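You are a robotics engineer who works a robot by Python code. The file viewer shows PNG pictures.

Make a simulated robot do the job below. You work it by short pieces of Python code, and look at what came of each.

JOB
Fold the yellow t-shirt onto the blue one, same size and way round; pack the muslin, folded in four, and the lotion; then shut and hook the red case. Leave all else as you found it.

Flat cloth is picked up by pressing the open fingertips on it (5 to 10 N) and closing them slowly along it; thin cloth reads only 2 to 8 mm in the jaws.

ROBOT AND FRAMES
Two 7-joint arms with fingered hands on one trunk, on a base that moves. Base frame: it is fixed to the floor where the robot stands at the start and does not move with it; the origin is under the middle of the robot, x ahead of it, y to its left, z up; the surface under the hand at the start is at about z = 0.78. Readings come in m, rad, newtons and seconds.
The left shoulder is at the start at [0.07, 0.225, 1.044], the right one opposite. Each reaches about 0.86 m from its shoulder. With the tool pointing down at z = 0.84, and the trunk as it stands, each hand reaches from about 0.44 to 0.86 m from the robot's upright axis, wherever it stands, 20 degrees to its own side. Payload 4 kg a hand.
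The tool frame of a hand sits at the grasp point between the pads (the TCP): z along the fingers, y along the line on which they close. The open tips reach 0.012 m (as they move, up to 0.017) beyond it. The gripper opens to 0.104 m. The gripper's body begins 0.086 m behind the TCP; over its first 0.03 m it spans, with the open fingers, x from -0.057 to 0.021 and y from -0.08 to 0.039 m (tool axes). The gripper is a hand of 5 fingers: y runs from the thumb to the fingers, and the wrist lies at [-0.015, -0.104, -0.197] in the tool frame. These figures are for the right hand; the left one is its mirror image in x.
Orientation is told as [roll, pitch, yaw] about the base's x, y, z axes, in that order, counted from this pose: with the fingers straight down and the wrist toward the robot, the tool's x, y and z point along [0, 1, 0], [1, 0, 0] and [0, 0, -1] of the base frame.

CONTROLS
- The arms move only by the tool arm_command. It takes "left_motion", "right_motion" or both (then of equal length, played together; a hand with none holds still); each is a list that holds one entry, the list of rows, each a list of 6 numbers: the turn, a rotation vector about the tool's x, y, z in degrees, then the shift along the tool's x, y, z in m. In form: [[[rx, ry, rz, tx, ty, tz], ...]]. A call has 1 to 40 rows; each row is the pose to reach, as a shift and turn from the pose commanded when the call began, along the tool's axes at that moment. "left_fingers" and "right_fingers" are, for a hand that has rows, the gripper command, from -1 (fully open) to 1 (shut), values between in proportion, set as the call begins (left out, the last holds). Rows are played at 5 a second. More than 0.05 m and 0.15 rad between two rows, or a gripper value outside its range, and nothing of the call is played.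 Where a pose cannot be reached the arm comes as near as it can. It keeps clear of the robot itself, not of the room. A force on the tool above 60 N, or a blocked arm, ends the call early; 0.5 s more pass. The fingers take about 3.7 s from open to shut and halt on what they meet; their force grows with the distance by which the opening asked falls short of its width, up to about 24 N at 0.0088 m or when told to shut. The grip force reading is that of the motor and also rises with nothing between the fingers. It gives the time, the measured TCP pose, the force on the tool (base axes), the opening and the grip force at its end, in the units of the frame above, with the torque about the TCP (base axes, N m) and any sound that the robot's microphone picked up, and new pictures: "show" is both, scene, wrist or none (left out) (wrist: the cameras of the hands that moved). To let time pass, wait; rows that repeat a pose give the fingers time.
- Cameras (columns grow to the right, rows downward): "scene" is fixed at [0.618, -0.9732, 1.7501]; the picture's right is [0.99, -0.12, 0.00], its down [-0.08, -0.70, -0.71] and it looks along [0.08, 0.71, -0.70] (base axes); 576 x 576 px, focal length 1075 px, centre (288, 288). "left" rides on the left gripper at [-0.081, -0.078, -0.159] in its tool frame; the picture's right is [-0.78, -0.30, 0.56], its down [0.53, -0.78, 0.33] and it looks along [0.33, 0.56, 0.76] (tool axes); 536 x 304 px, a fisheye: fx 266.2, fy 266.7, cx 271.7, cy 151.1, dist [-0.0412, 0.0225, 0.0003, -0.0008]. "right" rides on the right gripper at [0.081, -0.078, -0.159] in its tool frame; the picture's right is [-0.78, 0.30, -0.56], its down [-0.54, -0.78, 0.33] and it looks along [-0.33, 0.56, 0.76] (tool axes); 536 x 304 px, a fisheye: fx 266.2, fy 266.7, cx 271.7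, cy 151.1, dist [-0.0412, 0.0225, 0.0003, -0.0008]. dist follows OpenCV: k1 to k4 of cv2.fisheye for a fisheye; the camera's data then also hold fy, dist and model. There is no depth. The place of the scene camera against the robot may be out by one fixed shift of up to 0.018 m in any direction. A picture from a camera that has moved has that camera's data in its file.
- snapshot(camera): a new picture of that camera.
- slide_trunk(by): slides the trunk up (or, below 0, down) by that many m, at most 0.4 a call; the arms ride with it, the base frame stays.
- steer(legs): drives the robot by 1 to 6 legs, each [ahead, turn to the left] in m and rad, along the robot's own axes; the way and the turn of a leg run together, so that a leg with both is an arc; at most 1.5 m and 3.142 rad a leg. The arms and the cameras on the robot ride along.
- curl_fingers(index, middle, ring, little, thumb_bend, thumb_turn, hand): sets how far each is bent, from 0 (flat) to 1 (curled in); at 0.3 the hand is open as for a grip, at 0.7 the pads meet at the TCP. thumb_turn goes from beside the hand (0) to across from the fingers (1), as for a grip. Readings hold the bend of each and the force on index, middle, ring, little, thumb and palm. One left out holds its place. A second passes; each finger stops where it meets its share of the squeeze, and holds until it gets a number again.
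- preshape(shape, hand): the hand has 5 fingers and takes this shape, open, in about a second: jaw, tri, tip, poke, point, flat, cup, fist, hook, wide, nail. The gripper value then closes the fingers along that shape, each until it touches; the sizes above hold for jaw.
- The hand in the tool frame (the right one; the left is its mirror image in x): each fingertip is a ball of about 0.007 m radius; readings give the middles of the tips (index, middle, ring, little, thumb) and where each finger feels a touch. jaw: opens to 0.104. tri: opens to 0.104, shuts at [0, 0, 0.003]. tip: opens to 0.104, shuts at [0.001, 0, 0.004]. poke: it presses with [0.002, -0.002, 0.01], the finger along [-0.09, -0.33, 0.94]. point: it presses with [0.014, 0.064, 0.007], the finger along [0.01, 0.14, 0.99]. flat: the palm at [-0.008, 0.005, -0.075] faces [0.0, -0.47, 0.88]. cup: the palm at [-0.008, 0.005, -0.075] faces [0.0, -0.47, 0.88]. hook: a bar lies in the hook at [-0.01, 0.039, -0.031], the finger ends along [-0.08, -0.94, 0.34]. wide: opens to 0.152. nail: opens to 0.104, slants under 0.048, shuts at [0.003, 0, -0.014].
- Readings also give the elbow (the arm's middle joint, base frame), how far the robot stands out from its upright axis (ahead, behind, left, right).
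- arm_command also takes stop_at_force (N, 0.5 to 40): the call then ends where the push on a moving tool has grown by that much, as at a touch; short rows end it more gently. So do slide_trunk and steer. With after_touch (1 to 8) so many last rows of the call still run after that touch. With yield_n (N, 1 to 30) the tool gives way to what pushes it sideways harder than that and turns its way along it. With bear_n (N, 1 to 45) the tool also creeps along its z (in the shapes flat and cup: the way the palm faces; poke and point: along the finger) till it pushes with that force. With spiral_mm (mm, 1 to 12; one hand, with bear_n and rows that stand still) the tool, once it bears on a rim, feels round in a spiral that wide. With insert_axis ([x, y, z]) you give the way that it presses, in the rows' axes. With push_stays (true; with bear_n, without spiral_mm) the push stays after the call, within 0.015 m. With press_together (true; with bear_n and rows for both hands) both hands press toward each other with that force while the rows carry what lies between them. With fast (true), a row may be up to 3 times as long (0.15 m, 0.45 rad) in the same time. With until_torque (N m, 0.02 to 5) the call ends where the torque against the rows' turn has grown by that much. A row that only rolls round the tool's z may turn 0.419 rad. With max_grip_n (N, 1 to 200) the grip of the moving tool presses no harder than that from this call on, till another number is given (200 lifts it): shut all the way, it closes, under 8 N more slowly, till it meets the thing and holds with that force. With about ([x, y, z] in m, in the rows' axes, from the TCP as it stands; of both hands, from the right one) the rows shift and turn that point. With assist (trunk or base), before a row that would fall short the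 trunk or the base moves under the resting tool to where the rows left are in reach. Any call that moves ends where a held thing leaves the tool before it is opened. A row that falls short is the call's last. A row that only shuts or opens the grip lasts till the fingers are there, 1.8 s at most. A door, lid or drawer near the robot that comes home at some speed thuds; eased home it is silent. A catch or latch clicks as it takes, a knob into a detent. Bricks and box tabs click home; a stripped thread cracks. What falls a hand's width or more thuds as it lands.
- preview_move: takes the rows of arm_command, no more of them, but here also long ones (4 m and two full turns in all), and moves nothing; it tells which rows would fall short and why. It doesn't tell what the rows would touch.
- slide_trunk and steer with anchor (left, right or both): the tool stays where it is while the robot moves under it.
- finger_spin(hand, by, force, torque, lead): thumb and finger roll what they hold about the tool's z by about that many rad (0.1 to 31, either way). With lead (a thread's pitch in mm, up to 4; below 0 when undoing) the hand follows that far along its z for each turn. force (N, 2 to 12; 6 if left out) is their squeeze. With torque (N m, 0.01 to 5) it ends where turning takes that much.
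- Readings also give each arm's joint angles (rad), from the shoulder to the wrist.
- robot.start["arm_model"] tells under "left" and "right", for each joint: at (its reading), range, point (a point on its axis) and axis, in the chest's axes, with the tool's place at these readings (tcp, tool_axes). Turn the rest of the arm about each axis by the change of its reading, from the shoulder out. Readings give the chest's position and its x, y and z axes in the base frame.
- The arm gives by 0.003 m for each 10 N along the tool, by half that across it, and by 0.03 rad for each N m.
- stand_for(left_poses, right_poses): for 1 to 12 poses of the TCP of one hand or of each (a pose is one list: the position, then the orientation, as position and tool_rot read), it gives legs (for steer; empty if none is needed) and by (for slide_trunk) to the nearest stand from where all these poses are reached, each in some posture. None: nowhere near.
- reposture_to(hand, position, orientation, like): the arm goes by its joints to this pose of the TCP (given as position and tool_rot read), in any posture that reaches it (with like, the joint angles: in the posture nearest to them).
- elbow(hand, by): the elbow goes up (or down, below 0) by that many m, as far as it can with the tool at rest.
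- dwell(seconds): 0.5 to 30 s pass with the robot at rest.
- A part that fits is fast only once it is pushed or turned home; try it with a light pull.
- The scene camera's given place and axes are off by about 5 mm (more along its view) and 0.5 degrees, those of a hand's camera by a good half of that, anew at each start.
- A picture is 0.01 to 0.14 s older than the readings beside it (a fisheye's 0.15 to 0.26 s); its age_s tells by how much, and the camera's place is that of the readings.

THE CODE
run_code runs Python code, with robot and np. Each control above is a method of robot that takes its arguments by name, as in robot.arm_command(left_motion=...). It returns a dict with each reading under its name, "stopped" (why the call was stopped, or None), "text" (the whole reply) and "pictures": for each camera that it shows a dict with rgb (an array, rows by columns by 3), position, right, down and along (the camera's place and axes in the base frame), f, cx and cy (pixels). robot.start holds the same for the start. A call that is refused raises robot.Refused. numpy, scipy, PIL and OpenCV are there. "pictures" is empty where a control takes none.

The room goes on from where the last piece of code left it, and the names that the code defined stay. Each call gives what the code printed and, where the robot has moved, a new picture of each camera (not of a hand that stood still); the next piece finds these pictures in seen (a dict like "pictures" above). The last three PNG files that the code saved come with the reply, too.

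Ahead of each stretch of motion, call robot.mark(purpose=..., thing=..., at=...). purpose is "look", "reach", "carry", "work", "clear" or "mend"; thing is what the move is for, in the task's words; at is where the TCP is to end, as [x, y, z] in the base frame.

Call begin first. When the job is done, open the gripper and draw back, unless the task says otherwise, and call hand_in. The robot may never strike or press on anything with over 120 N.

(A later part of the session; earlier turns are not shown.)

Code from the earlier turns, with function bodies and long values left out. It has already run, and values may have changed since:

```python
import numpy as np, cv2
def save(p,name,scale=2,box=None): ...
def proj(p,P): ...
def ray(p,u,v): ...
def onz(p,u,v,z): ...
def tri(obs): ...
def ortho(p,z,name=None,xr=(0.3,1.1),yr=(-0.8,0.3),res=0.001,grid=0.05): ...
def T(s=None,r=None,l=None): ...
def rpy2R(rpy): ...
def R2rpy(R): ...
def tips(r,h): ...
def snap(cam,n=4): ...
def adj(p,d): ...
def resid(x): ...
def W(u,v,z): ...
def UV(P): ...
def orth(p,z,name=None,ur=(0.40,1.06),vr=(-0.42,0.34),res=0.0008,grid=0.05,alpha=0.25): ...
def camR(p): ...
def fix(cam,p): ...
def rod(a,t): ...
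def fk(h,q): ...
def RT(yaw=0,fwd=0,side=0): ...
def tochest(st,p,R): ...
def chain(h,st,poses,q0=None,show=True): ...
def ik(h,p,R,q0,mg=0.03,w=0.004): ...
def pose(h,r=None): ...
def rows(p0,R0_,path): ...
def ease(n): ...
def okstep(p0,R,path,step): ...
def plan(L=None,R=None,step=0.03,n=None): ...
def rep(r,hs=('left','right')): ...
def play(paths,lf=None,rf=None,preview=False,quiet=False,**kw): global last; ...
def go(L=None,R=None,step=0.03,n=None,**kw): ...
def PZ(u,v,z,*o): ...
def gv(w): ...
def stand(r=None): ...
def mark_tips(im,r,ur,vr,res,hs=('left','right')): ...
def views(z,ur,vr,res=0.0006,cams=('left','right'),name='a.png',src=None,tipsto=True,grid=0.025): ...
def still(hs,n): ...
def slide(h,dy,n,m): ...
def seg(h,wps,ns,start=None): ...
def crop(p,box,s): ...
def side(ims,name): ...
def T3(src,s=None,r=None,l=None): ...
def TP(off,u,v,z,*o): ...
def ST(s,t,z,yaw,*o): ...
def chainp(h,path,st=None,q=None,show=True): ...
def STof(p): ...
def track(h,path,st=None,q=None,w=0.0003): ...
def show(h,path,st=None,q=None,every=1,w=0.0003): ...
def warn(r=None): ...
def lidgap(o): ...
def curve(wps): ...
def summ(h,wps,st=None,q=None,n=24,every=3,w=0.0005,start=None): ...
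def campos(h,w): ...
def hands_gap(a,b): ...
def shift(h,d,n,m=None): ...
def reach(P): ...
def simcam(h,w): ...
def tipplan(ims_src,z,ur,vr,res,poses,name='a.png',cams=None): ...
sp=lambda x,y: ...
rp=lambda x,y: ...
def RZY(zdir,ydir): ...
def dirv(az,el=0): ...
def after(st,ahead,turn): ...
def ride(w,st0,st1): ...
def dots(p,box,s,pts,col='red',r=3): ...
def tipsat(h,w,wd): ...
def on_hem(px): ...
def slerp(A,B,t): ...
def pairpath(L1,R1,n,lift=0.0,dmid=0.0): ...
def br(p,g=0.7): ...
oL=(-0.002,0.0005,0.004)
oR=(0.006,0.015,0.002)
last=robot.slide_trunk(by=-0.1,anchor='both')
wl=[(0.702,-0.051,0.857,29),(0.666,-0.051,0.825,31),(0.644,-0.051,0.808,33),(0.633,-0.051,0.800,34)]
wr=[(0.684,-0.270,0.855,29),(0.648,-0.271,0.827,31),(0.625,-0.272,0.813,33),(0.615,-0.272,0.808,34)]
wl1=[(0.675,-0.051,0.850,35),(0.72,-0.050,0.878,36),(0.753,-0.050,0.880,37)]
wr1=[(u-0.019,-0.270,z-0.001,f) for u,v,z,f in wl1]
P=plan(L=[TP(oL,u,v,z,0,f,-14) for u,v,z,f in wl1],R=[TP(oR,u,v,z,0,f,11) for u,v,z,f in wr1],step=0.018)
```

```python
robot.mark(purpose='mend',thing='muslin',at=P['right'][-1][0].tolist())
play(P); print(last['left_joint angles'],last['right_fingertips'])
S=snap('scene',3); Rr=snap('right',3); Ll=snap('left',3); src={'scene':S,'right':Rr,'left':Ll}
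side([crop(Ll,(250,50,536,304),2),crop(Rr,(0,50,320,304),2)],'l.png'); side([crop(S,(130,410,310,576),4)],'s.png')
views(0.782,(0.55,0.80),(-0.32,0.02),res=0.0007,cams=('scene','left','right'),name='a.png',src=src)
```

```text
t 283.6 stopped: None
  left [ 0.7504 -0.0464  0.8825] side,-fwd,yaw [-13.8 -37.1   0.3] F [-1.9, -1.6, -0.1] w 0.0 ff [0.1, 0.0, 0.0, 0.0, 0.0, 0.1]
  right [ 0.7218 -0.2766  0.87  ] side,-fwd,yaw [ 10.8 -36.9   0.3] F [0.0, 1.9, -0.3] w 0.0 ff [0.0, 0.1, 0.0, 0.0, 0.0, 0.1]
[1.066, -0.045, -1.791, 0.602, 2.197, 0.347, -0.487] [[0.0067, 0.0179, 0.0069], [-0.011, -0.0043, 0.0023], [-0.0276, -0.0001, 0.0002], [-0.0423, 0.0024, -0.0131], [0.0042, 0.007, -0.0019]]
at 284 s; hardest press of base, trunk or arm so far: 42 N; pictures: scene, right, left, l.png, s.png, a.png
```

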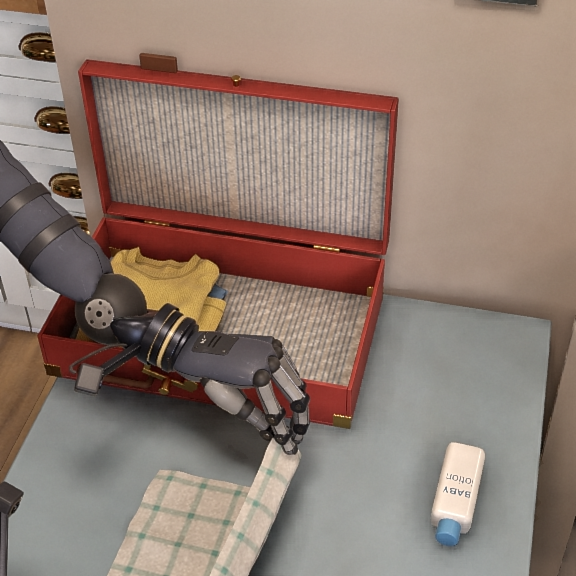

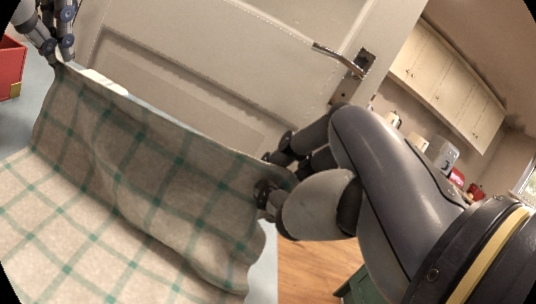

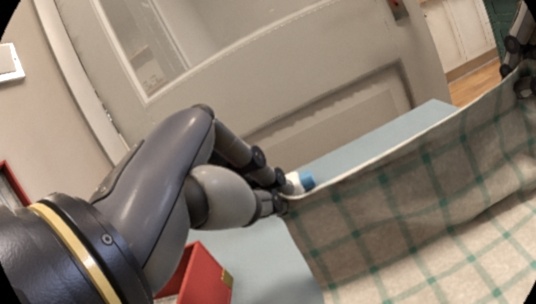

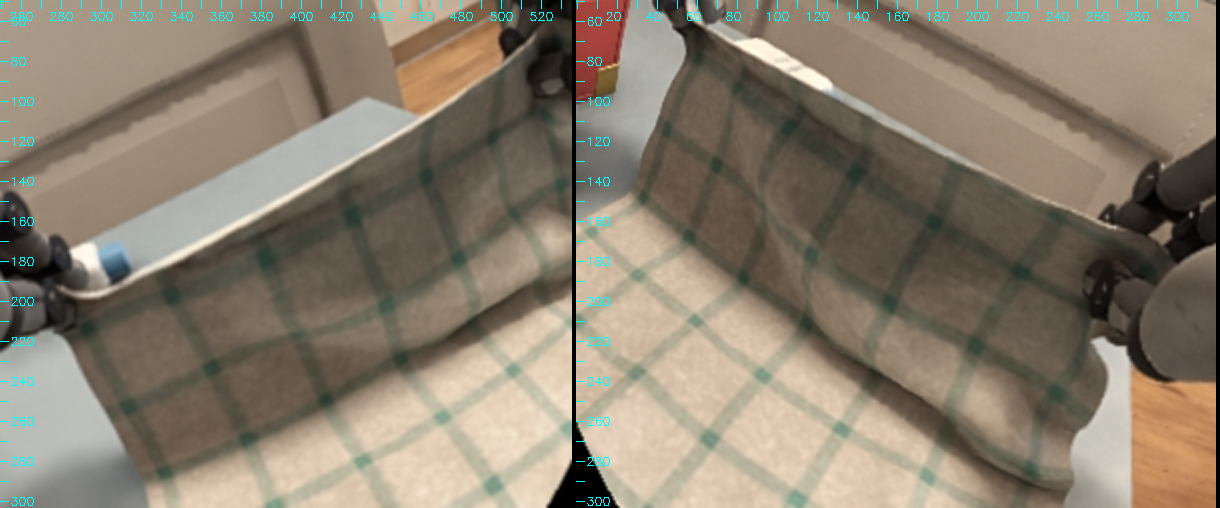

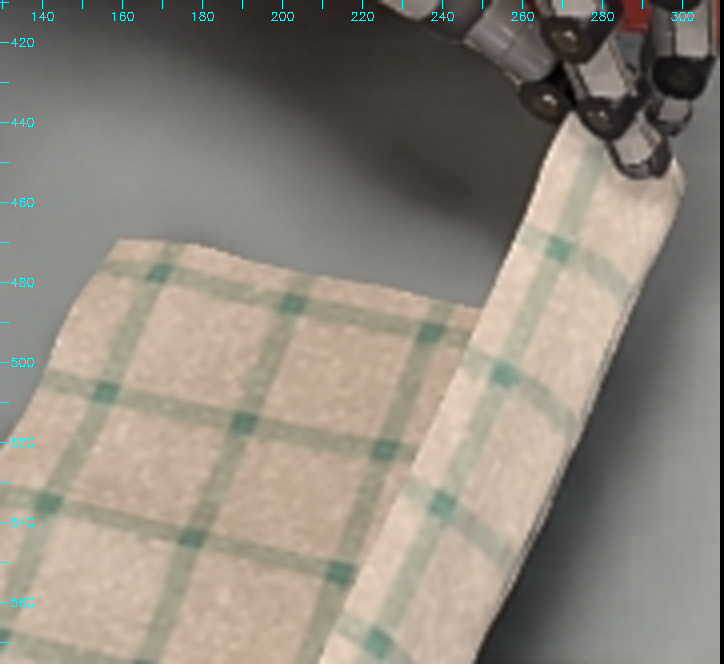

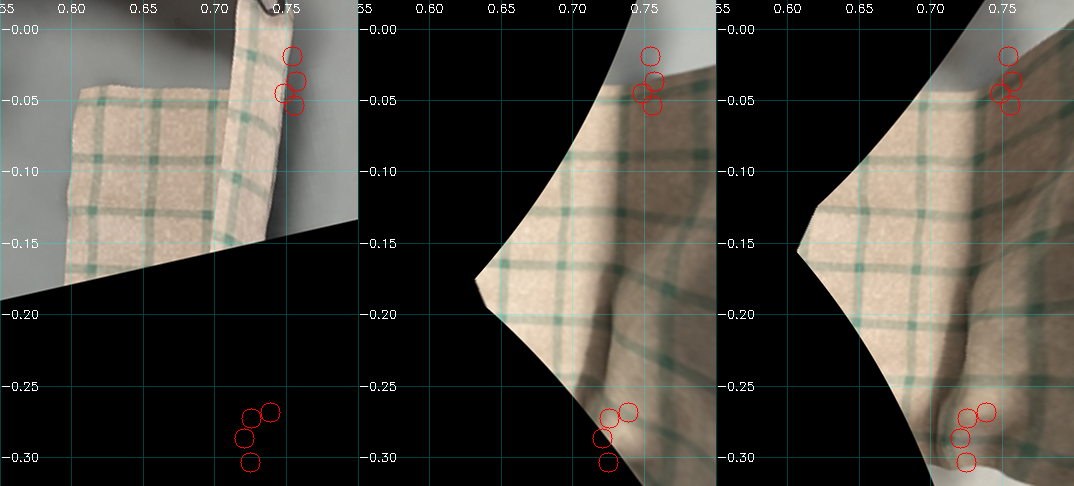

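```python
robot.mark(purpose='work',thing='muslin',at=W(0.60,-0.275,0.802).tolist())
wl2=[(0.755,-0.050,0.863,37),(0.725,-0.051,0.846,36),(0.68,-0.051,0.824,35),(0.648,-0.051,0.808,34),(0.632,-0.051,0.800,34)]
wr2=[(0.738,-0.270,0.863,37),(0.707,-0.270,0.847,36),(0.661,-0.270,0.827,35),(0.629,-0.271,0.814,34),(0.613,-0.271,0.808,34)]
P=plan(L=[TP(oL,u,v,z,0,f,-14) for u,v,z,f in wl2],R=[TP(oR,u,v,z,0,f,11) for u,v,z,f in wr2],step=0.016); print(len(P['left']))
if reach(P):
    play(P); print(last['left_joint angles'],last['right_fingertips'])
    S=snap('scene',3); Rr=snap('right',3); Ll=snap('left',3); src={'scene':S,'right':Rr,'left':Ll}
    side([crop(Ll,(250,50,536,304),2),crop(Rr,(0,50,320,304),2)],'l.png'); side([crop(S,(110,420,290,576),4)],'s.png')
    views(0.783,(0.52,0.80),(-0.32,0.02),res=0.0007,cams=('scene','left','right'),name='a.png',src=src)
```

```text
10
t 286.5 stopped: None
  left [ 0.6296 -0.0472  0.803 ] side,-fwd,yaw [-14.3 -34.1  -0.1] F [-2.4, -2.5, 0.9] w 0.0 ff [0.0, 0.0, 0.1, 0.0, 0.0, 0.1]
  right [ 0.6003 -0.2768  0.8   ] side,-fwd,yaw [ 11.2 -34.2  -0.4] F [2.7, 2.6, 0.5] w 0.0 ff [0.0, 0.0, 0.0, 0.0, 0.0, 0.1]
[0.84, 0.216, -1.682, 1.059, 2.251, 0.538, -0.803] [[0.0067, 0.0179, 0.0069], [-0.011, -0.0043, 0.0023], [-0.0276, -0.0001, 0.0002], [-0.0423, 0.0024, -0.0131], [0.0042, 0.007, -0.0019]]
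at 286 s; hardest press of base, trunk or arm so far: 42 N; pictures: scene, right, left, l.png, s.png, a.png
```

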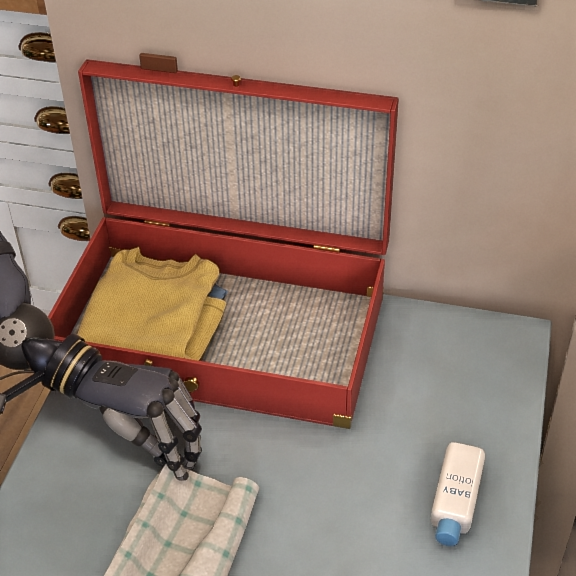

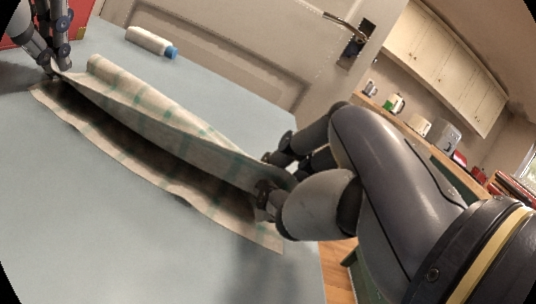

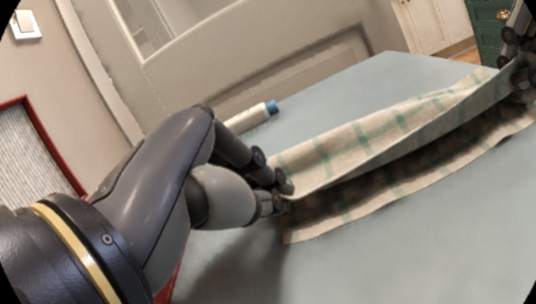

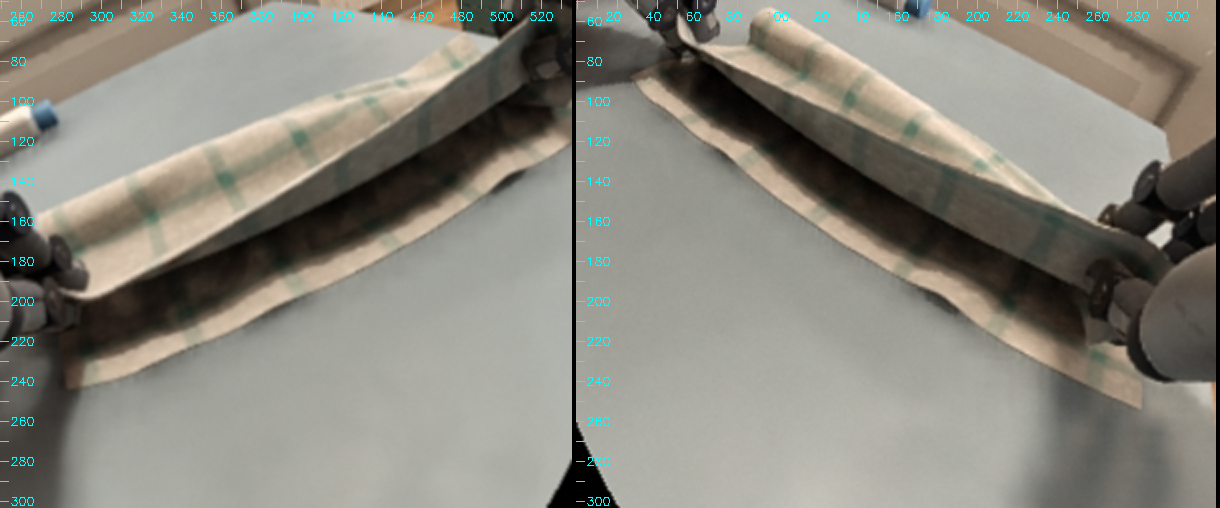

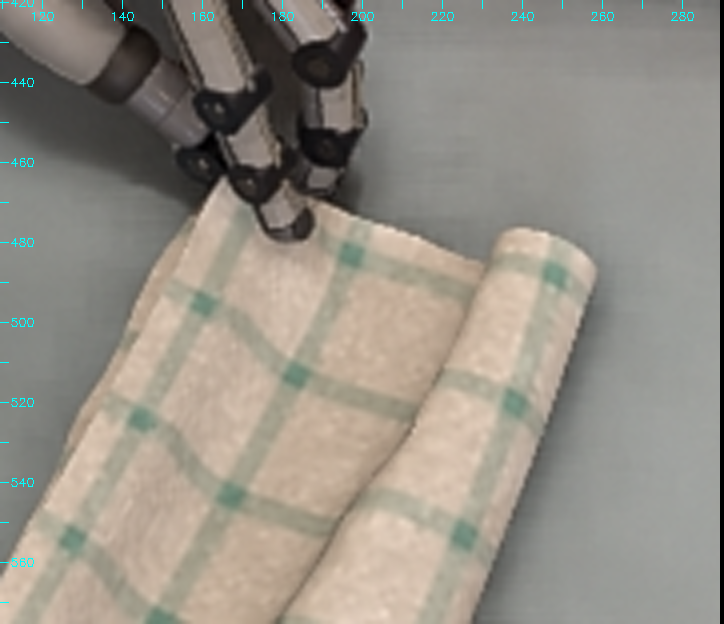

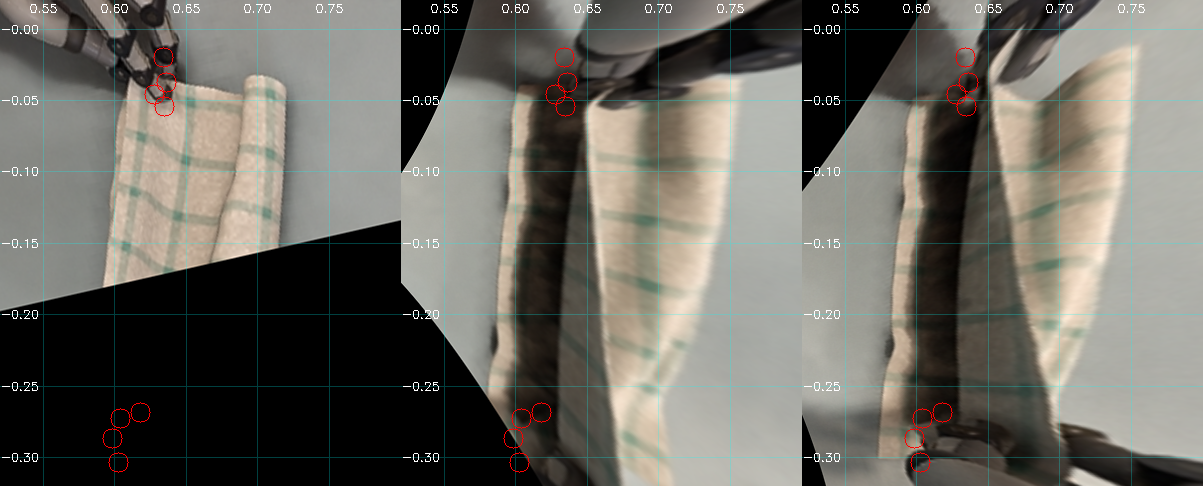

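```python
robot.mark(purpose='clear',thing='muslin',at=W(0.55,-0.275,0.90).tolist())
P={}
for h,sd in (('left',-14),('right',11)):
    q=UV(pose(h)[0])
    a=PZ(q[0],q[1],q[2]+0.003,0,34,sd); b=PZ(q[0]-0.03,q[1],q[2]+0.012,0,34,sd); c=PZ(q[0]-0.05,q[1],q[2]+0.04,0,30,sd); d=PZ(q[0]-0.055,q[1],0.90,0,22,sd)
    P[h]=seg(h,[a,b,c,d],[4,4,2,3])
show('left',P['left'],every=4)
if reach(P):
    play(P,lf=gv(0.016),rf=gv(0.016)); print(last['left_joint angles'])
    S=snap('scene',3); Rr=snap('right',3); Ll=snap('left',3); src={'scene':S,'right':Rr,'left':Ll}
    side([crop(Ll,(250,50,536,304),2),crop(Rr,(0,50,320,304),2)],'l.png'); side([crop(S,(90,420,290,576),4)],'s.png')
    views(0.784,(0.52,0.78),(-0.33,0.0),res=0.0006,cams=('scene','left','right'),name='a.png',src=src,tipsto=False)
```

```text
left err 0.000 mg 0.58 [ 0.82  0.23 -1.64  1.08  2.28  0.54 -0.87] el [0.23 0.18 1.07] wr [0.44 0.02 0.9 ] lidgap 0.112
left err 0.000 mg 0.52 [ 0.79  0.31 -1.63  1.26  2.34  0.6  -0.99] el [0.21 0.21 1.06] wr [0.41 0.02 0.91] lidgap 0.110
left err 0.009 mg 0.03 [ 1.27  0.34 -2.12  1.59  2.83  0.8  -0.87] el [0.28 0.24 1.19] wr [0.4  0.02 1.  ] lidgap 0.044
left hand would fall short: row 12, 13 (row 12: joint 5 at its end (1 is at the shoulder); short by 0.006 m and 0.017 rad; another posture of the arm reaches the last pose; with assist the robot looks for a place from which the rows are in reach)
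left fingertips at the last pose, as now bent (base frame): [[0.528, -0.25, 0.898], [0.534, -0.233, 0.895], [0.537, -0.216, 0.892], [0.541, -0.2, 0.902], [0.523, -0.239, 0.894]]
right fingertips at the last pose, as now bent (base frame): [[0.439, -0.446, 0.903], [0.412, -0.457, 0.896], [0.411, -0.473, 0.896], [0.403, -0.49, 0.905], [0.424, -0.446, 0.906]]
at 286 s; hardest press of base, trunk or arm so far: 42 N; pictures: scene
```

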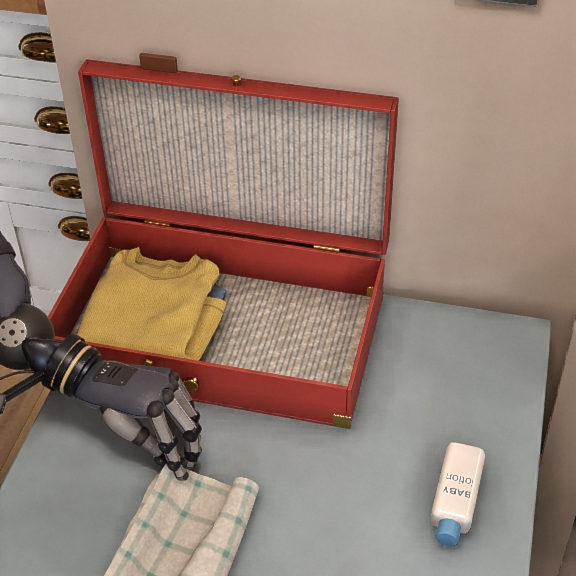

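```python
q=UV(pose('left')[0]); sd=-14
P['left']=seg('left',[PZ(q[0],q[1],q[2]+0.003,0,34,sd),PZ(q[0]-0.03,q[1],q[2]+0.012,0,34,sd),PZ(q[0]-0.05,q[1],q[2]+0.04,0,35,sd),PZ(q[0]-0.058,q[1],0.885,0,38,sd)],[4,4,2,3])
show('left',P['left'],every=13)
if reach(P):
    play(P,lf=gv(0.016),rf=gv(0.016)); print(last['left_joint angles'])
    S=snap('scene',3); Rr=snap('right',3); Ll=snap('left',3); src={'scene':S,'right':Rr,'left':Ll}
    side([crop(Ll,(250,50,536,304),2),crop(Rr,(0,50,320,304),2)],'l.png'); side([crop(S,(90,420,290,576),4)],'s.png')
    views(0.784,(0.52,0.78),(-0.33,0.0),res=0.0006,cams=('scene','left','right'),name='a.png',src=src,tipsto=False)
```

```text
left err 0.000 mg 0.42 [ 0.81  0.45 -1.6   1.58  2.44  0.74 -1.17] el [0.2  0.25 1.08] wr [0.37 0.02 0.97] lidgap 0.105
t 289.6 stopped: None
  left [ 0.5723 -0.0467  0.8844] side,-fwd,yaw [-13.7 -37.8   0.3] F [-0.9, -0.7, -1.8] w 0.0178 ff [0.1, 0.1, 0.1, 0.0, 0.1, 0.0]
  right [ 0.5459 -0.2783  0.9011] side,-fwd,yaw [ 11.  -21.7  -0.1] F [-0.6, 0.0, -0.3] w 0.0175 ff [0.0, 0.0, 0.0, 0.0, 0.1, 0.0]
[0.899, 0.438, -1.717, 1.578, 2.461, 0.794, -1.082]
at 290 s; hardest press of base, trunk or arm so far: 42 N; pictures: scene, right, left, l.png, s.png, a.png
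```

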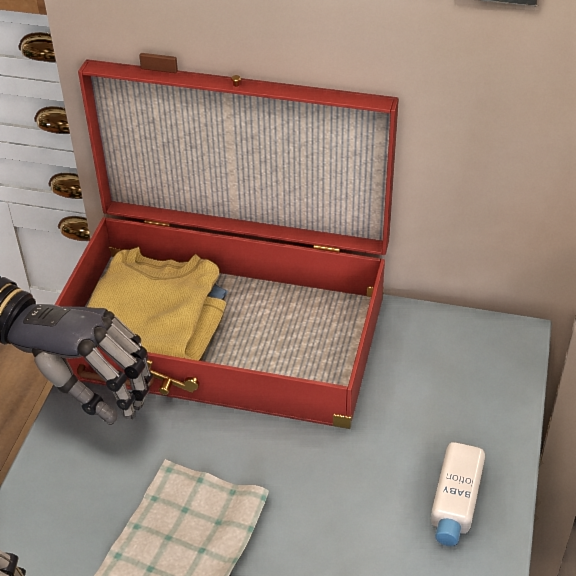

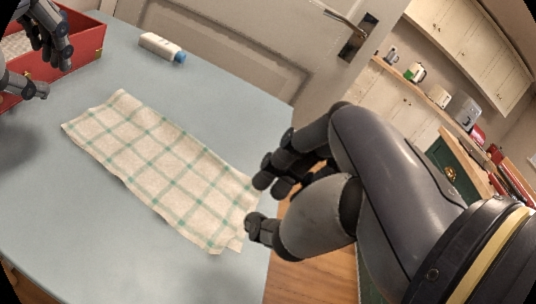

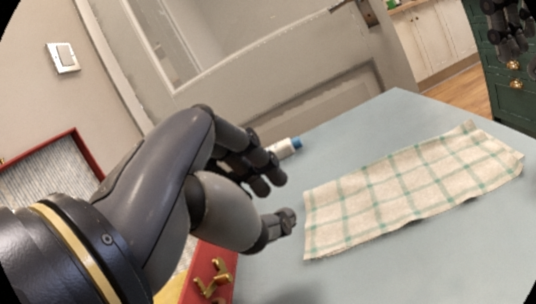

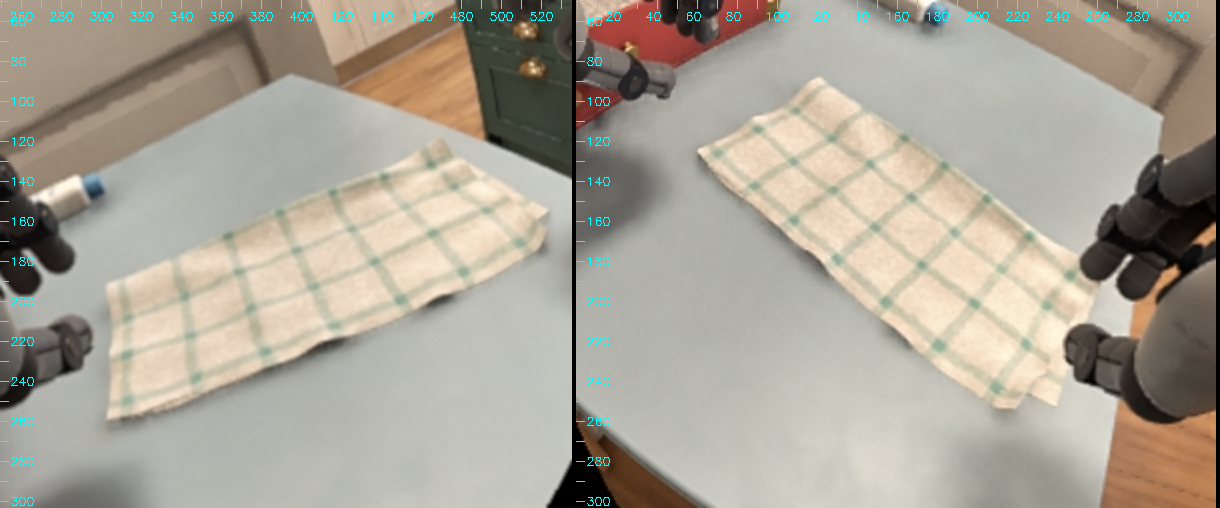

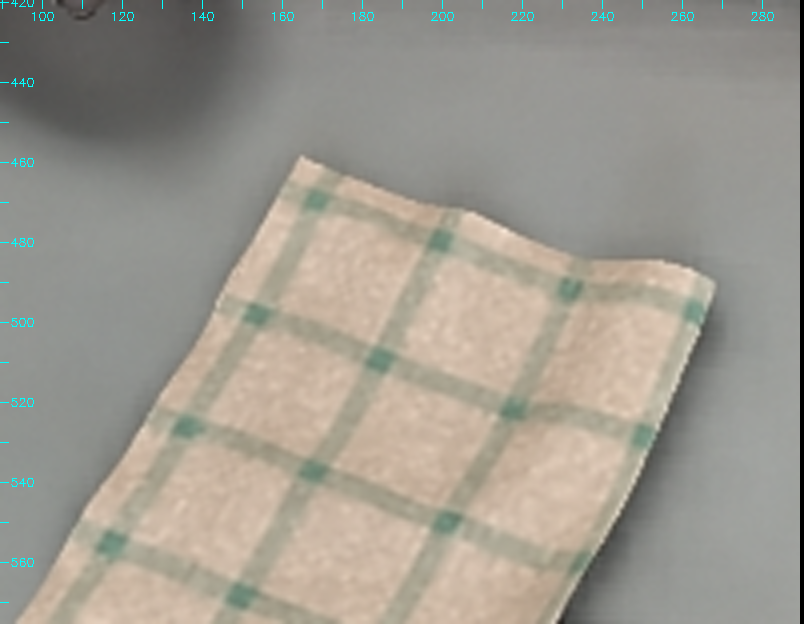

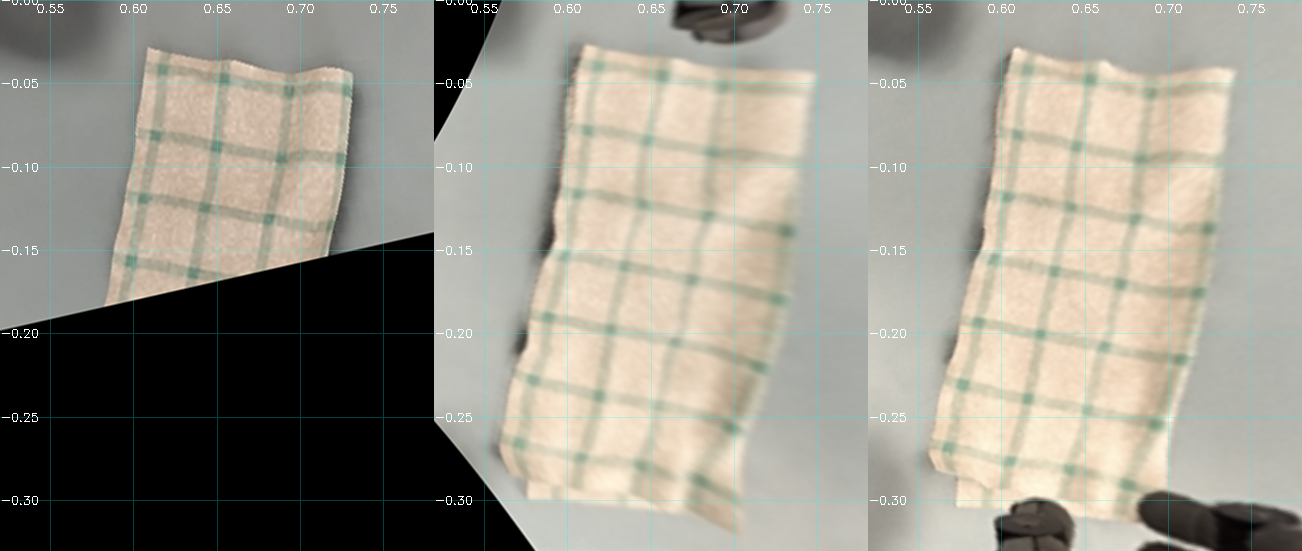

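```python
G=PZ(0.651,-0.170,0.795,82,0,0)
tipplan(src,0.784,(0.52,0.78),(-0.33,0.0),0.0006,[('right',G,0.05)],name='a.png',cams=['left','right'])
print('left park')
for pk in (PZ(0.36,-0.03,0.94,5,25,-14),PZ(0.34,-0.02,0.94,15,25,-14),PZ(0.36,-0.03,0.94,-10,30,-14),PZ(0.38,-0.03,0.94,5,38,-14)):
    summ('left',[pk],n=12,every=4)
qg=summ('right',[PZ(0.61,-0.23,0.89,50,8,4),PZ(0.651,-0.170,0.84,82,0,0),G],n=16,every=4)
for st in ((0.108,-0.127,40,1.29),(0.108,-0.127,40,1.2),(0.09,-0.135,33,1.22),(0.13,-0.12,33,1.22)):
    print('stand',st)
    q=summ('right',[PZ(0.705,0.10,0.97,90,10,0)],st=st,q=qg,start=PZ(0.70,0.05,0.97,100,0,0),n=4,every=4)
    summ('right',[PZ(0.705,0.23,0.93,90,30,0),PZ(0.705,0.225,0.89,90,30,0),PZ(0.705,0.16,0.81,90,25,0)],st=st,q=q,start=PZ(0.705,0.10,0.97,90,10,0),n=12,every=3)
    summ('right',[PZ(0.84,0.12,0.95,10,25,0),PZ(0.77,0.145,0.89,5,30,0),PZ(0.675,0.15,0.81,5,30,0)],st=st,q=q,start=PZ(0.705,0.10,0.97,90,10,0),n=20,every=4)
```

```text
left park
  left (e0.000 m0.30 g0.12) (e0.000 m0.23 g0.15) (e0.000 m0.14 g0.20) | q [ 0.61  0.79 -1.63  2.37  2.64  1.22 -1.49] el [0.09 0.31 1.09]
  left (e0.000 m0.30 g0.12) (e0.000 m0.28 g0.17) (e0.000 m0.11 g0.23) | q [ 0.42  0.74 -1.54  2.4   2.51  1.41 -1.52] el [0.06 0.29 1.05]
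  left (e0.000 m0.36 g0.11) (e0.000 m0.33 g0.15) (e0.000 m0.19 g0.19) | q [ 0.76  0.93 -1.75  2.32  2.52  0.85 -1.39] el [0.09 0.34 1.13]
  left (e0.000 m0.41 g0.12) (e0.000 m0.47 g0.16) (e0.000 m0.26 g0.22) | q [ 0.49  0.77 -1.59  2.25  2.28  1.12 -1.39] el [0.07 0.3  1.07]
  right (e0.000 m0.46 g0.57) (e0.000 m0.59 g0.58) (e0.000 m0.03 g0.53) (e0.000 m0.18 g0.50) | q [ 1.37  0.43 -2.39  0.95 -0.04  0.48  1.49] el [ 0.47 -0.4   1.21]
stand (0.108, -0.127, 40, 1.29)
  right (e0.000 m0.22 g0.26) | q [ 1.77  0.81 -2.35  1.53 -0.45  0.24  2.05] el [ 0.63 -0.28  1.32]
  right (e0.000 m0.50 g0.20) (e0.000 m0.97 g0.18) (e0.000 m0.93 g0.19) (e0.000 m0.91 g0.24) | q [ 0.85  0.59 -1.38  0.94 -0.41  0.42  1.37] el [ 0.58 -0.24  1.11]
  right (e0.000 m0.12 g0.25) (e0.000 m0.10 g0.22) (e0.000 m0.48 g0.17) (e0.000 m0.63 g0.11) (e0.000 m0.48 g0.10) | q [ 0.94  0.26 -1.79  1.2  -0.06 -1.53  2.14] el [ 0.55 -0.14  1.09]
stand (0.108, -0.127, 40, 1.2)
  right (e0.000 m0.17 g0.26) | q [ 2.01  0.84 -2.39  1.62 -0.64  0.36  2.33] el [ 0.62 -0.3   1.28]
  right (e0.000 m0.41 g0.20) (e0.000 m0.81 g0.18) (e0.000 m0.98 g0.19) (e0.000 m1.02 g0.24) | q [ 1.05  0.77 -1.54  1.26 -0.56  0.3   1.72] el [ 0.61 -0.28  1.08]
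  right (e0.000 m0.03 g0.25) (e0.067 m0.03 g0.25) (e0.000 m0.36 g0.17) (e0.000 m0.56 g0.11) (e0.000 m0.33 g0.10) | q [ 1.18  0.34 -1.91  1.5   0.14 -1.68  2.14] el [ 0.59 -0.14  1.07]
stand (0.09, -0.135, 33, 1.22)
  right (e0.000 m0.21 g0.26) | q [ 1.88  0.59 -2.35  1.38 -0.31  0.4   2.05] el [ 0.59 -0.28  1.29]
  right (e0.000 m0.44 g0.20) (e0.000 m0.79 g0.18) (e0.000 m0.80 g0.19) (e0.000 m0.88 g0.24) | q [ 1.11  0.48 -1.62  0.92 -0.38  0.44  1.53] el [ 0.57 -0.25  1.08]
  right (e0.000 m0.13 g0.25) (e0.045 m0.03 g0.24) (e0.000 m0.27 g0.17) (e0.000 m0.52 g0.11) (e0.000 m0.49 g0.10) | q [ 1.16  0.14 -1.93  1.24  0.14 -1.52  2.09] el [ 0.54 -0.15  1.08]
stand (0.13, -0.12, 33, 1.22)
  right (e0.000 m0.16 g0.26) | q [ 1.95  0.64 -2.4   1.59 -0.41  0.28  2.16] el [ 0.63 -0.29  1.31]
  right (e0.000 m0.38 g0.20) (e0.000 m0.76 g0.18) (e0.000 m0.91 g0.19) (e0.000 m0.94 g0.24) | q [ 1.08  0.59 -1.62  1.18 -0.48  0.29  1.63] el [ 0.61 -0.27  1.08]
  right (e0.000 m0.03 g0.25) (e0.000 m0.35 g0.22) (e0.000 m0.64 g0.17) (e0.000 m0.54 g0.11) (e0.000 m0.35 g0.10) | q [ 1.05  0.19 -1.8   1.39 -0.01 -1.65  2.03] el [ 0.57 -0.15  1.05]
at 290 s; hardest press of base, trunk or arm so far: 42 N; pictures: a.png
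```

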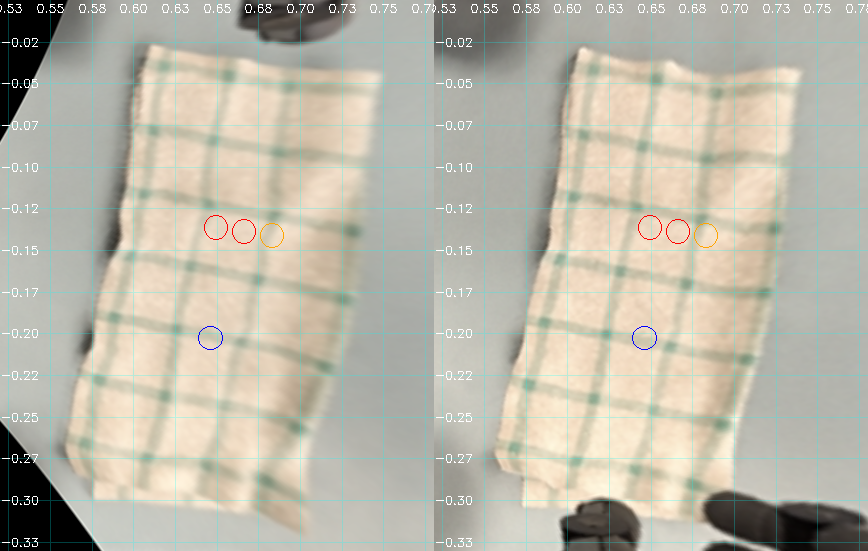

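```python
s0=stand()
for ah,tn,zc in ((0,0,1.29),(0.06,8,1.29),(0.10,10,1.29),(0.10,16,1.29),(0.10,23,1.29),(0.13,12,1.29),(0.10,16,1.36),(0.10,16,1.22)):
    st=(*after(s0,ah,tn)[:3],zc); print('stand',np.round(st,3))
    w0=ride(pose('right'),s0,st); print('   right rides to',UV(w0[0]).round(3))
    qg=summ('right',[PZ(0.64,-0.18,0.88,62,3,2),PZ(0.651,-0.170,0.84,82,0,0),G],st=st,start=w0,n=16,every=4)
    summ('right',[PZ(0.66,-0.16,0.93,82,8,0),PZ(0.69,0.0,0.98,86,22,0),PZ(0.705,0.21,0.96,90,30,0),PZ(0.705,0.225,0.89,90,30,0),PZ(0.705,0.16,0.81,90,25,0)],st=st,q=qg,start=G,n=32,every=4)
```

```text
stand [ 0.02  -0.174 16.906  1.29 ]
   right rides to [ 0.546 -0.278  0.902]
  right (e0.000 m0.51 g0.55) (e0.000 m0.63 g0.53) (e0.000 m0.03 g0.51) (e0.000 m0.24 g0.50) | q [ 1.34  0.44 -2.32  0.94 -0.14  0.48  1.55] el [ 0.47 -0.41  1.21]
  right (e0.000 m0.33 g0.51) (e0.000 m0.49 g0.51) (e0.000 m0.69 g0.45) (e0.000 m0.65 g0.37) (e0.026 m0.09 g0.28) (e0.067 m0.09 g0.24) (e0.100 m0.09 g0.23) (e0.096 m0.09 g0.28) | q [ 1.05 -0.19 -1.35  0.13 -0.62  0.67  1.33] el [ 0.4  -0.21  1.13]
stand [ 0.076 -0.153 24.906  1.29 ]
   right rides to [ 0.611 -0.183  0.902]
  right (e0.000 m0.41 g0.51) (e0.000 m0.56 g0.52) (e0.000 m0.29 g0.51) (e0.000 m0.82 g0.50) | q [ 1.04  0.92 -1.75  1.4   1.95 -0.41 -0.93] el [ 0.51 -0.48  1.18]
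  right (e0.000 m0.92 g0.51) (e0.000 m0.85 g0.51) (e0.000 m0.93 g0.45) (e0.000 m0.94 g0.37) (e0.000 m0.74 g0.27) (e0.000 m0.40 g0.20) (e0.027 m0.09 g0.20) (e0.026 m0.09 g0.25) | q [ 0.98 -0.08 -0.79  0.13  2.03 -0.79 -1.83] el [ 0.47 -0.17  1.12]
stand [ 0.113 -0.137 26.906  1.29 ]
   right rides to [ 0.649 -0.148  0.902]
  right (e0.000 m0.36 g0.49) (e0.000 m0.46 g0.52) (e0.000 m0.34 g0.51) (e0.000 m0.72 g0.50) | q [ 1.06  1.05 -1.85  1.58  1.84 -0.29 -0.8 ] el [ 0.54 -0.48  1.2 ]
  right (e0.000 m0.75 g0.51) (e0.000 m0.68 g0.51) (e0.000 m0.76 g0.45) (e0.000 m0.95 g0.37) (e0.000 m0.92 g0.27) (e0.000 m0.65 g0.20) (e0.000 m0.41 g0.19) (e0.000 m0.44 g0.24) | q [ 0.83  0.08 -0.8   0.48  1.92 -0.74 -1.63] el [ 0.51 -0.2   1.08]
stand [ 0.11  -0.132 32.906  1.29 ]
   right rides to [ 0.645 -0.087  0.902]
  right (e0.000 m0.34 g0.47) (e0.000 m0.44 g0.51) (e0.000 m0.60 g0.51) (e0.000 m0.85 g0.50) | q [ 0.91  1.2  -1.71  1.63  1.85 -0.27 -0.84] el [ 0.54 -0.48  1.2 ]
  right (e0.000 m0.70 g0.51) (e0.000 m0.62 g0.51) (e0.000 m0.69 g0.45) (e0.000 m0.86 g0.37) (e0.000 m1.02 g0.27) (e0.000 m0.84 g0.20) (e0.000 m0.64 g0.19) (e0.000 m0.68 g0.24) | q [ 0.72  0.28 -0.79  0.74  1.9  -0.68 -1.49] el [ 0.52 -0.23  1.06]
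stand [ 0.107 -0.127 39.906  1.29 ]
   right rides to [ 0.632 -0.017  0.902]
  right (e0.000 m0.32 g0.45) (e0.000 m0.43 g0.49) (e0.000 m0.58 g0.49) (e0.000 m0.83 g0.49) | q [ 0.47  1.35 -1.3   1.68  1.93 -0.25 -0.96] el [ 0.54 -0.47  1.21]
  right (e0.000 m0.65 g0.49) (e0.000 m0.52 g0.49) (e0.000 m0.63 g0.45) (e0.000 m0.77 g0.37) (e0.000 m1.00 g0.27) (e0.000 m1.02 g0.20) (e0.000 m0.84 g0.19) (e0.000 m0.86 g0.24) | q [ 0.6   0.46 -0.72  0.94  1.89 -0.63 -1.41] el [ 0.53 -0.24  1.05]
stand [ 0.14  -0.123 28.906  1.29 ]
   right rides to [ 0.676 -0.116  0.902]
  right (e0.000 m0.31 g0.48) (e0.000 m0.38 g0.51) (e0.000 m0.53 g0.51) (e0.000 m0.70 g0.50) | q [ 1.03  1.15 -1.87  1.7   1.68 -0.22 -0.66] el [ 0.56 -0.48  1.21]
  right (e0.000 m0.63 g0.51) (e0.000 m0.56 g0.51) (e0.000 m0.63 g0.45) (e0.000 m0.79 g0.37) (e0.000 m1.05 g0.27) (e0.000 m0.80 g0.20) (e0.000 m0.61 g0.19) (e0.000 m0.66 g0.24) | q [ 0.7   0.26 -0.89  0.85  1.87 -0.62 -1.41] el [ 0.53 -0.24  1.05]
stand [ 0.11  -0.132 32.906  1.36 ]
   right rides to [ 0.645 -0.087  0.972]
  right (e0.000 m0.41 g0.47) (e0.000 m0.58 g0.51) (e0.000 m0.41 g0.51) (e0.000 m0.52 g0.50) | q [ 1.01  1.01 -2.05  1.4  -0.05  0.15  1.15] el [ 0.57 -0.43  1.25]
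  right (e0.000 m0.36 g0.51) (e0.000 m0.36 g0.51) (e0.000 m0.60 g0.45) (e0.000 m0.79 g0.37) (e0.000 m0.88 g0.27) (e0.000 m0.80 g0.20) (e0.003 m0.09 g0.19) (e0.010 m0.09 g0.24) | q [ 0.87  0.07 -1.33  0.13 -0.33  0.77  1.08] el [ 0.51 -0.15  1.15]
stand [ 0.11  -0.132 32.906  1.22 ]
   right rides to [ 0.645 -0.087  0.832]
  right (e0.000 m0.25 g0.47) (e0.000 m0.31 g0.51) (e0.000 m0.46 g0.51) (e0.000 m0.70 g0.50) | q [ 0.87  1.33 -1.5   1.81  1.64 -0.43 -0.61] el [ 0.53 -0.51  1.16]
  right (e0.000 m0.56 g0.51) (e0.000 m0.53 g0.51) (e0.000 m0.61 g0.45) (e0.000 m0.76 g0.37) (e0.000 m1.02 g0.27) (e0.000 m0.91 g0.20) (e0.000 m0.76 g0.19) (e0.000 m0.84 g0.24) | q [ 0.77  0.44 -0.92  1.05  1.8  -0.62 -1.14] el [ 0.55 -0.27  1.01]
at 290 s; hardest press of base, trunk or arm so far: 42 N; pictures: none, as the robot has not moved
```

```python
s0=stand(); st2=after(s0,0.10,16)
over=PZ(0.651,-0.172,0.875,80,0,0); preR=ride(over,st2,s0); print(UV(preR[0]).round(3))
pk=PZ(0.36,-0.03,0.94,0,30,-14)
P=plan(L=[pk],R=[preR],step=0.03); print(len(P['left']))
show('right',P['right'],every=2); show('left',P['left'],every=4)
print(reach(P), UV(ride(pk,s0,st2)[0]).round(3))
```

```text
[ 0.529 -0.361  0.875]
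12
right err 0.000 mg 0.36 [ 0.93  1.17 -1.78  2.15 -0.31 -1.03  2.  ] el [ 0.35 -0.62  1.2 ] wr [ 0.39 -0.35  1.04] lidgap 0.576
right err 0.000 mg 0.39 [ 0.97  1.26 -1.79  2.12 -0.27 -0.77  1.84] el [ 0.33 -0.64  1.22] wr [ 0.4  -0.39  1.05] lidgap 0.608
right err 0.000 mg 0.45 [ 1.07  1.33 -1.85  2.06 -0.11 -0.48  1.56] el [ 0.32 -0.65  1.24] wr [ 0.43 -0.42  1.06] lidgap 0.637
right err 0.000 mg 0.42 [ 1.38  1.34 -2.15  1.98  0.28 -0.24  1.08] el [ 0.33 -0.65  1.26] wr [ 0.46 -0.44  1.06] lidgap 0.637
right err 0.000 mg 0.03 [ 1.73  1.25 -2.54  1.9   1.09 -0.1   0.23] el [ 0.35 -0.63  1.29] wr [ 0.48 -0.46  1.07] lidgap 0.637
right err 0.000 mg 0.28 [ 1.55  1.3  -2.28  1.85  1.76 -0.26 -0.57] el [ 0.34 -0.64  1.27] wr [ 0.5  -0.46  1.07] lidgap 0.637
left err 0.000 mg 0.34 [ 0.86  0.57 -1.72  1.84  2.52  0.9  -1.2 ] el [0.18 0.28 1.1 ] wr [0.32 0.02 0.99] lidgap 0.113
left err 0.000 mg 0.33 [ 0.79  0.73 -1.75  2.16  2.53  1.04 -1.31] el [0.14 0.31 1.1 ] wr [0.23 0.03 1.03] lidgap 0.156
left err 0.000 mg 0.17 [ 0.71  0.84 -1.77  2.35  2.49  1.12 -1.38] el [0.1  0.33 1.11] wr [0.18 0.03 1.05] lidgap 0.194
True [0.398 0.1   0.94 ]
at 290 s; hardest press of base, trunk or arm so far: 42 N; pictures: scene
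```

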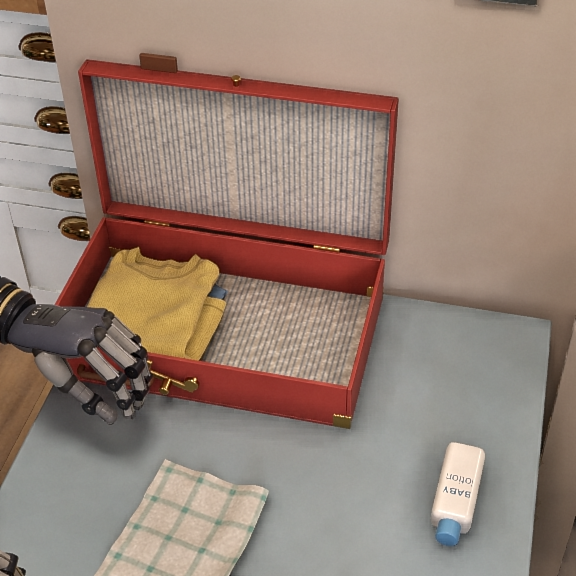

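```python
over=PZ(0.651,-0.175,0.87,80,-6,0); preR=ride(over,st2,s0)
P=plan(L=[pk],R=[PZ(0.54,-0.32,0.895,28,-6,3),preR],step=0.03); print(len(P['left']))
show('right',P['right'],every=2)
robot.mark(purpose='reach',thing='muslin',at=G[0].tolist())
if reach(P):
    play(P,rf=gv(0.05)); print(last['right_joint angles'],last['left_joint angles'],UV(last['left_elbow']).round(3))
    last=robot.steer(legs=[[0.10,float(np.radians(16))]]); rep(last); print(stand(),UV(last['left_elbow']).round(3))
    S=snap('scene',2); Rr=snap('right',3); Ll=snap('left',3); src={'scene':S,'right':Rr,'left':Ll}
    save(Ll,'l.png',2); save(Rr,'r.png',2)
    tipplan(src,0.784,(0.52,0.78),(-0.33,0.0),0.0006,[('right',G,0.05)],name='a.png',cams=['left','right'])
```

```text
14
right err 0.000 mg 0.35 [ 0.96  1.16 -1.77  2.16 -0.19 -1.06  1.96] el [ 0.35 -0.62  1.2 ] wr [ 0.39 -0.34  1.05] lidgap 0.567
right err 0.000 mg 0.37 [ 1.05  1.22 -1.78  2.14  0.05 -0.88  1.72] el [ 0.35 -0.63  1.22] wr [ 0.42 -0.36  1.07] lidgap 0.583
right err 0.000 mg 0.44 [ 1.19  1.24 -1.83  2.07  0.44 -0.73  1.31] el [ 0.35 -0.63  1.24] wr [ 0.45 -0.38  1.09] lidgap 0.598
right err 0.000 mg 0.52 [ 1.29  1.26 -1.89  1.99  0.8  -0.63  0.85] el [ 0.35 -0.63  1.25] wr [ 0.48 -0.39  1.1 ] lidgap 0.615
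right err 0.000 mg 0.57 [ 1.32  1.29 -1.94  1.94  1.04 -0.51  0.4 ] el [ 0.34 -0.64  1.25] wr [ 0.49 -0.42  1.09] lidgap 0.637
right err 0.000 mg 0.62 [ 1.31  1.3  -1.95  1.88  1.31 -0.46 -0.04] el [ 0.34 -0.64  1.25] wr [ 0.5  -0.44  1.08] lidgap 0.637
right err 0.000 mg 0.64 [ 1.28  1.31 -1.92  1.85  1.5  -0.46 -0.35] el [ 0.34 -0.64  1.25] wr [ 0.5  -0.45  1.08] lidgap 0.637
t 292.8 stopped: None
  left [ 0.3605 -0.0292  0.94  ] side,-fwd,yaw [-14.1 -30.4   0.1] F [0.0, 0.3, -1.7] w 0.0178 ff [0.1, 0.0, 0.0, 0.0, 0.0, 0.0]
  right [ 0.5286 -0.3637  0.8699] side,-fwd,yaw [ 0.1  6.  63.8] F [1.5, 1.3, 0.5] w 0.0491 ff [0.1, 0.1, 0.0, 0.0, 0.1, 0.0]
[1.44, 1.285, -2.121, 1.85, 1.51, -0.412, -0.312] [0.82, 0.826, -1.885, 2.34, 2.48, 1.157, -1.302] [0.114 0.329 1.122]
t 294.7 stopped: None
  left [0.3967 0.1025 0.9403] side,-fwd,yaw [-14.  -30.1  16.1] F [-1.3, 1.2, -0.3] w 0.0178 ff [0.0, 0.1, 0.0, 0.0, 0.1, 0.1]
  right [ 0.6505 -0.172   0.8699] side,-fwd,yaw [ 0.1  5.9 80.3] F [0.8, 0.8, 0.1] w 0.0491 ff [0.0, 0.0, 0.1, 0.0, 0.0, 0.0]
(np.float64(0.1079), np.float64(-0.1346), np.float64(33.349916626548186), 1.2888) [0.061 0.379 1.123]
at 295 s; hardest press of base, trunk or arm so far: 42 N; pictures: scene, right, left, l.png, r.png, a.png
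```

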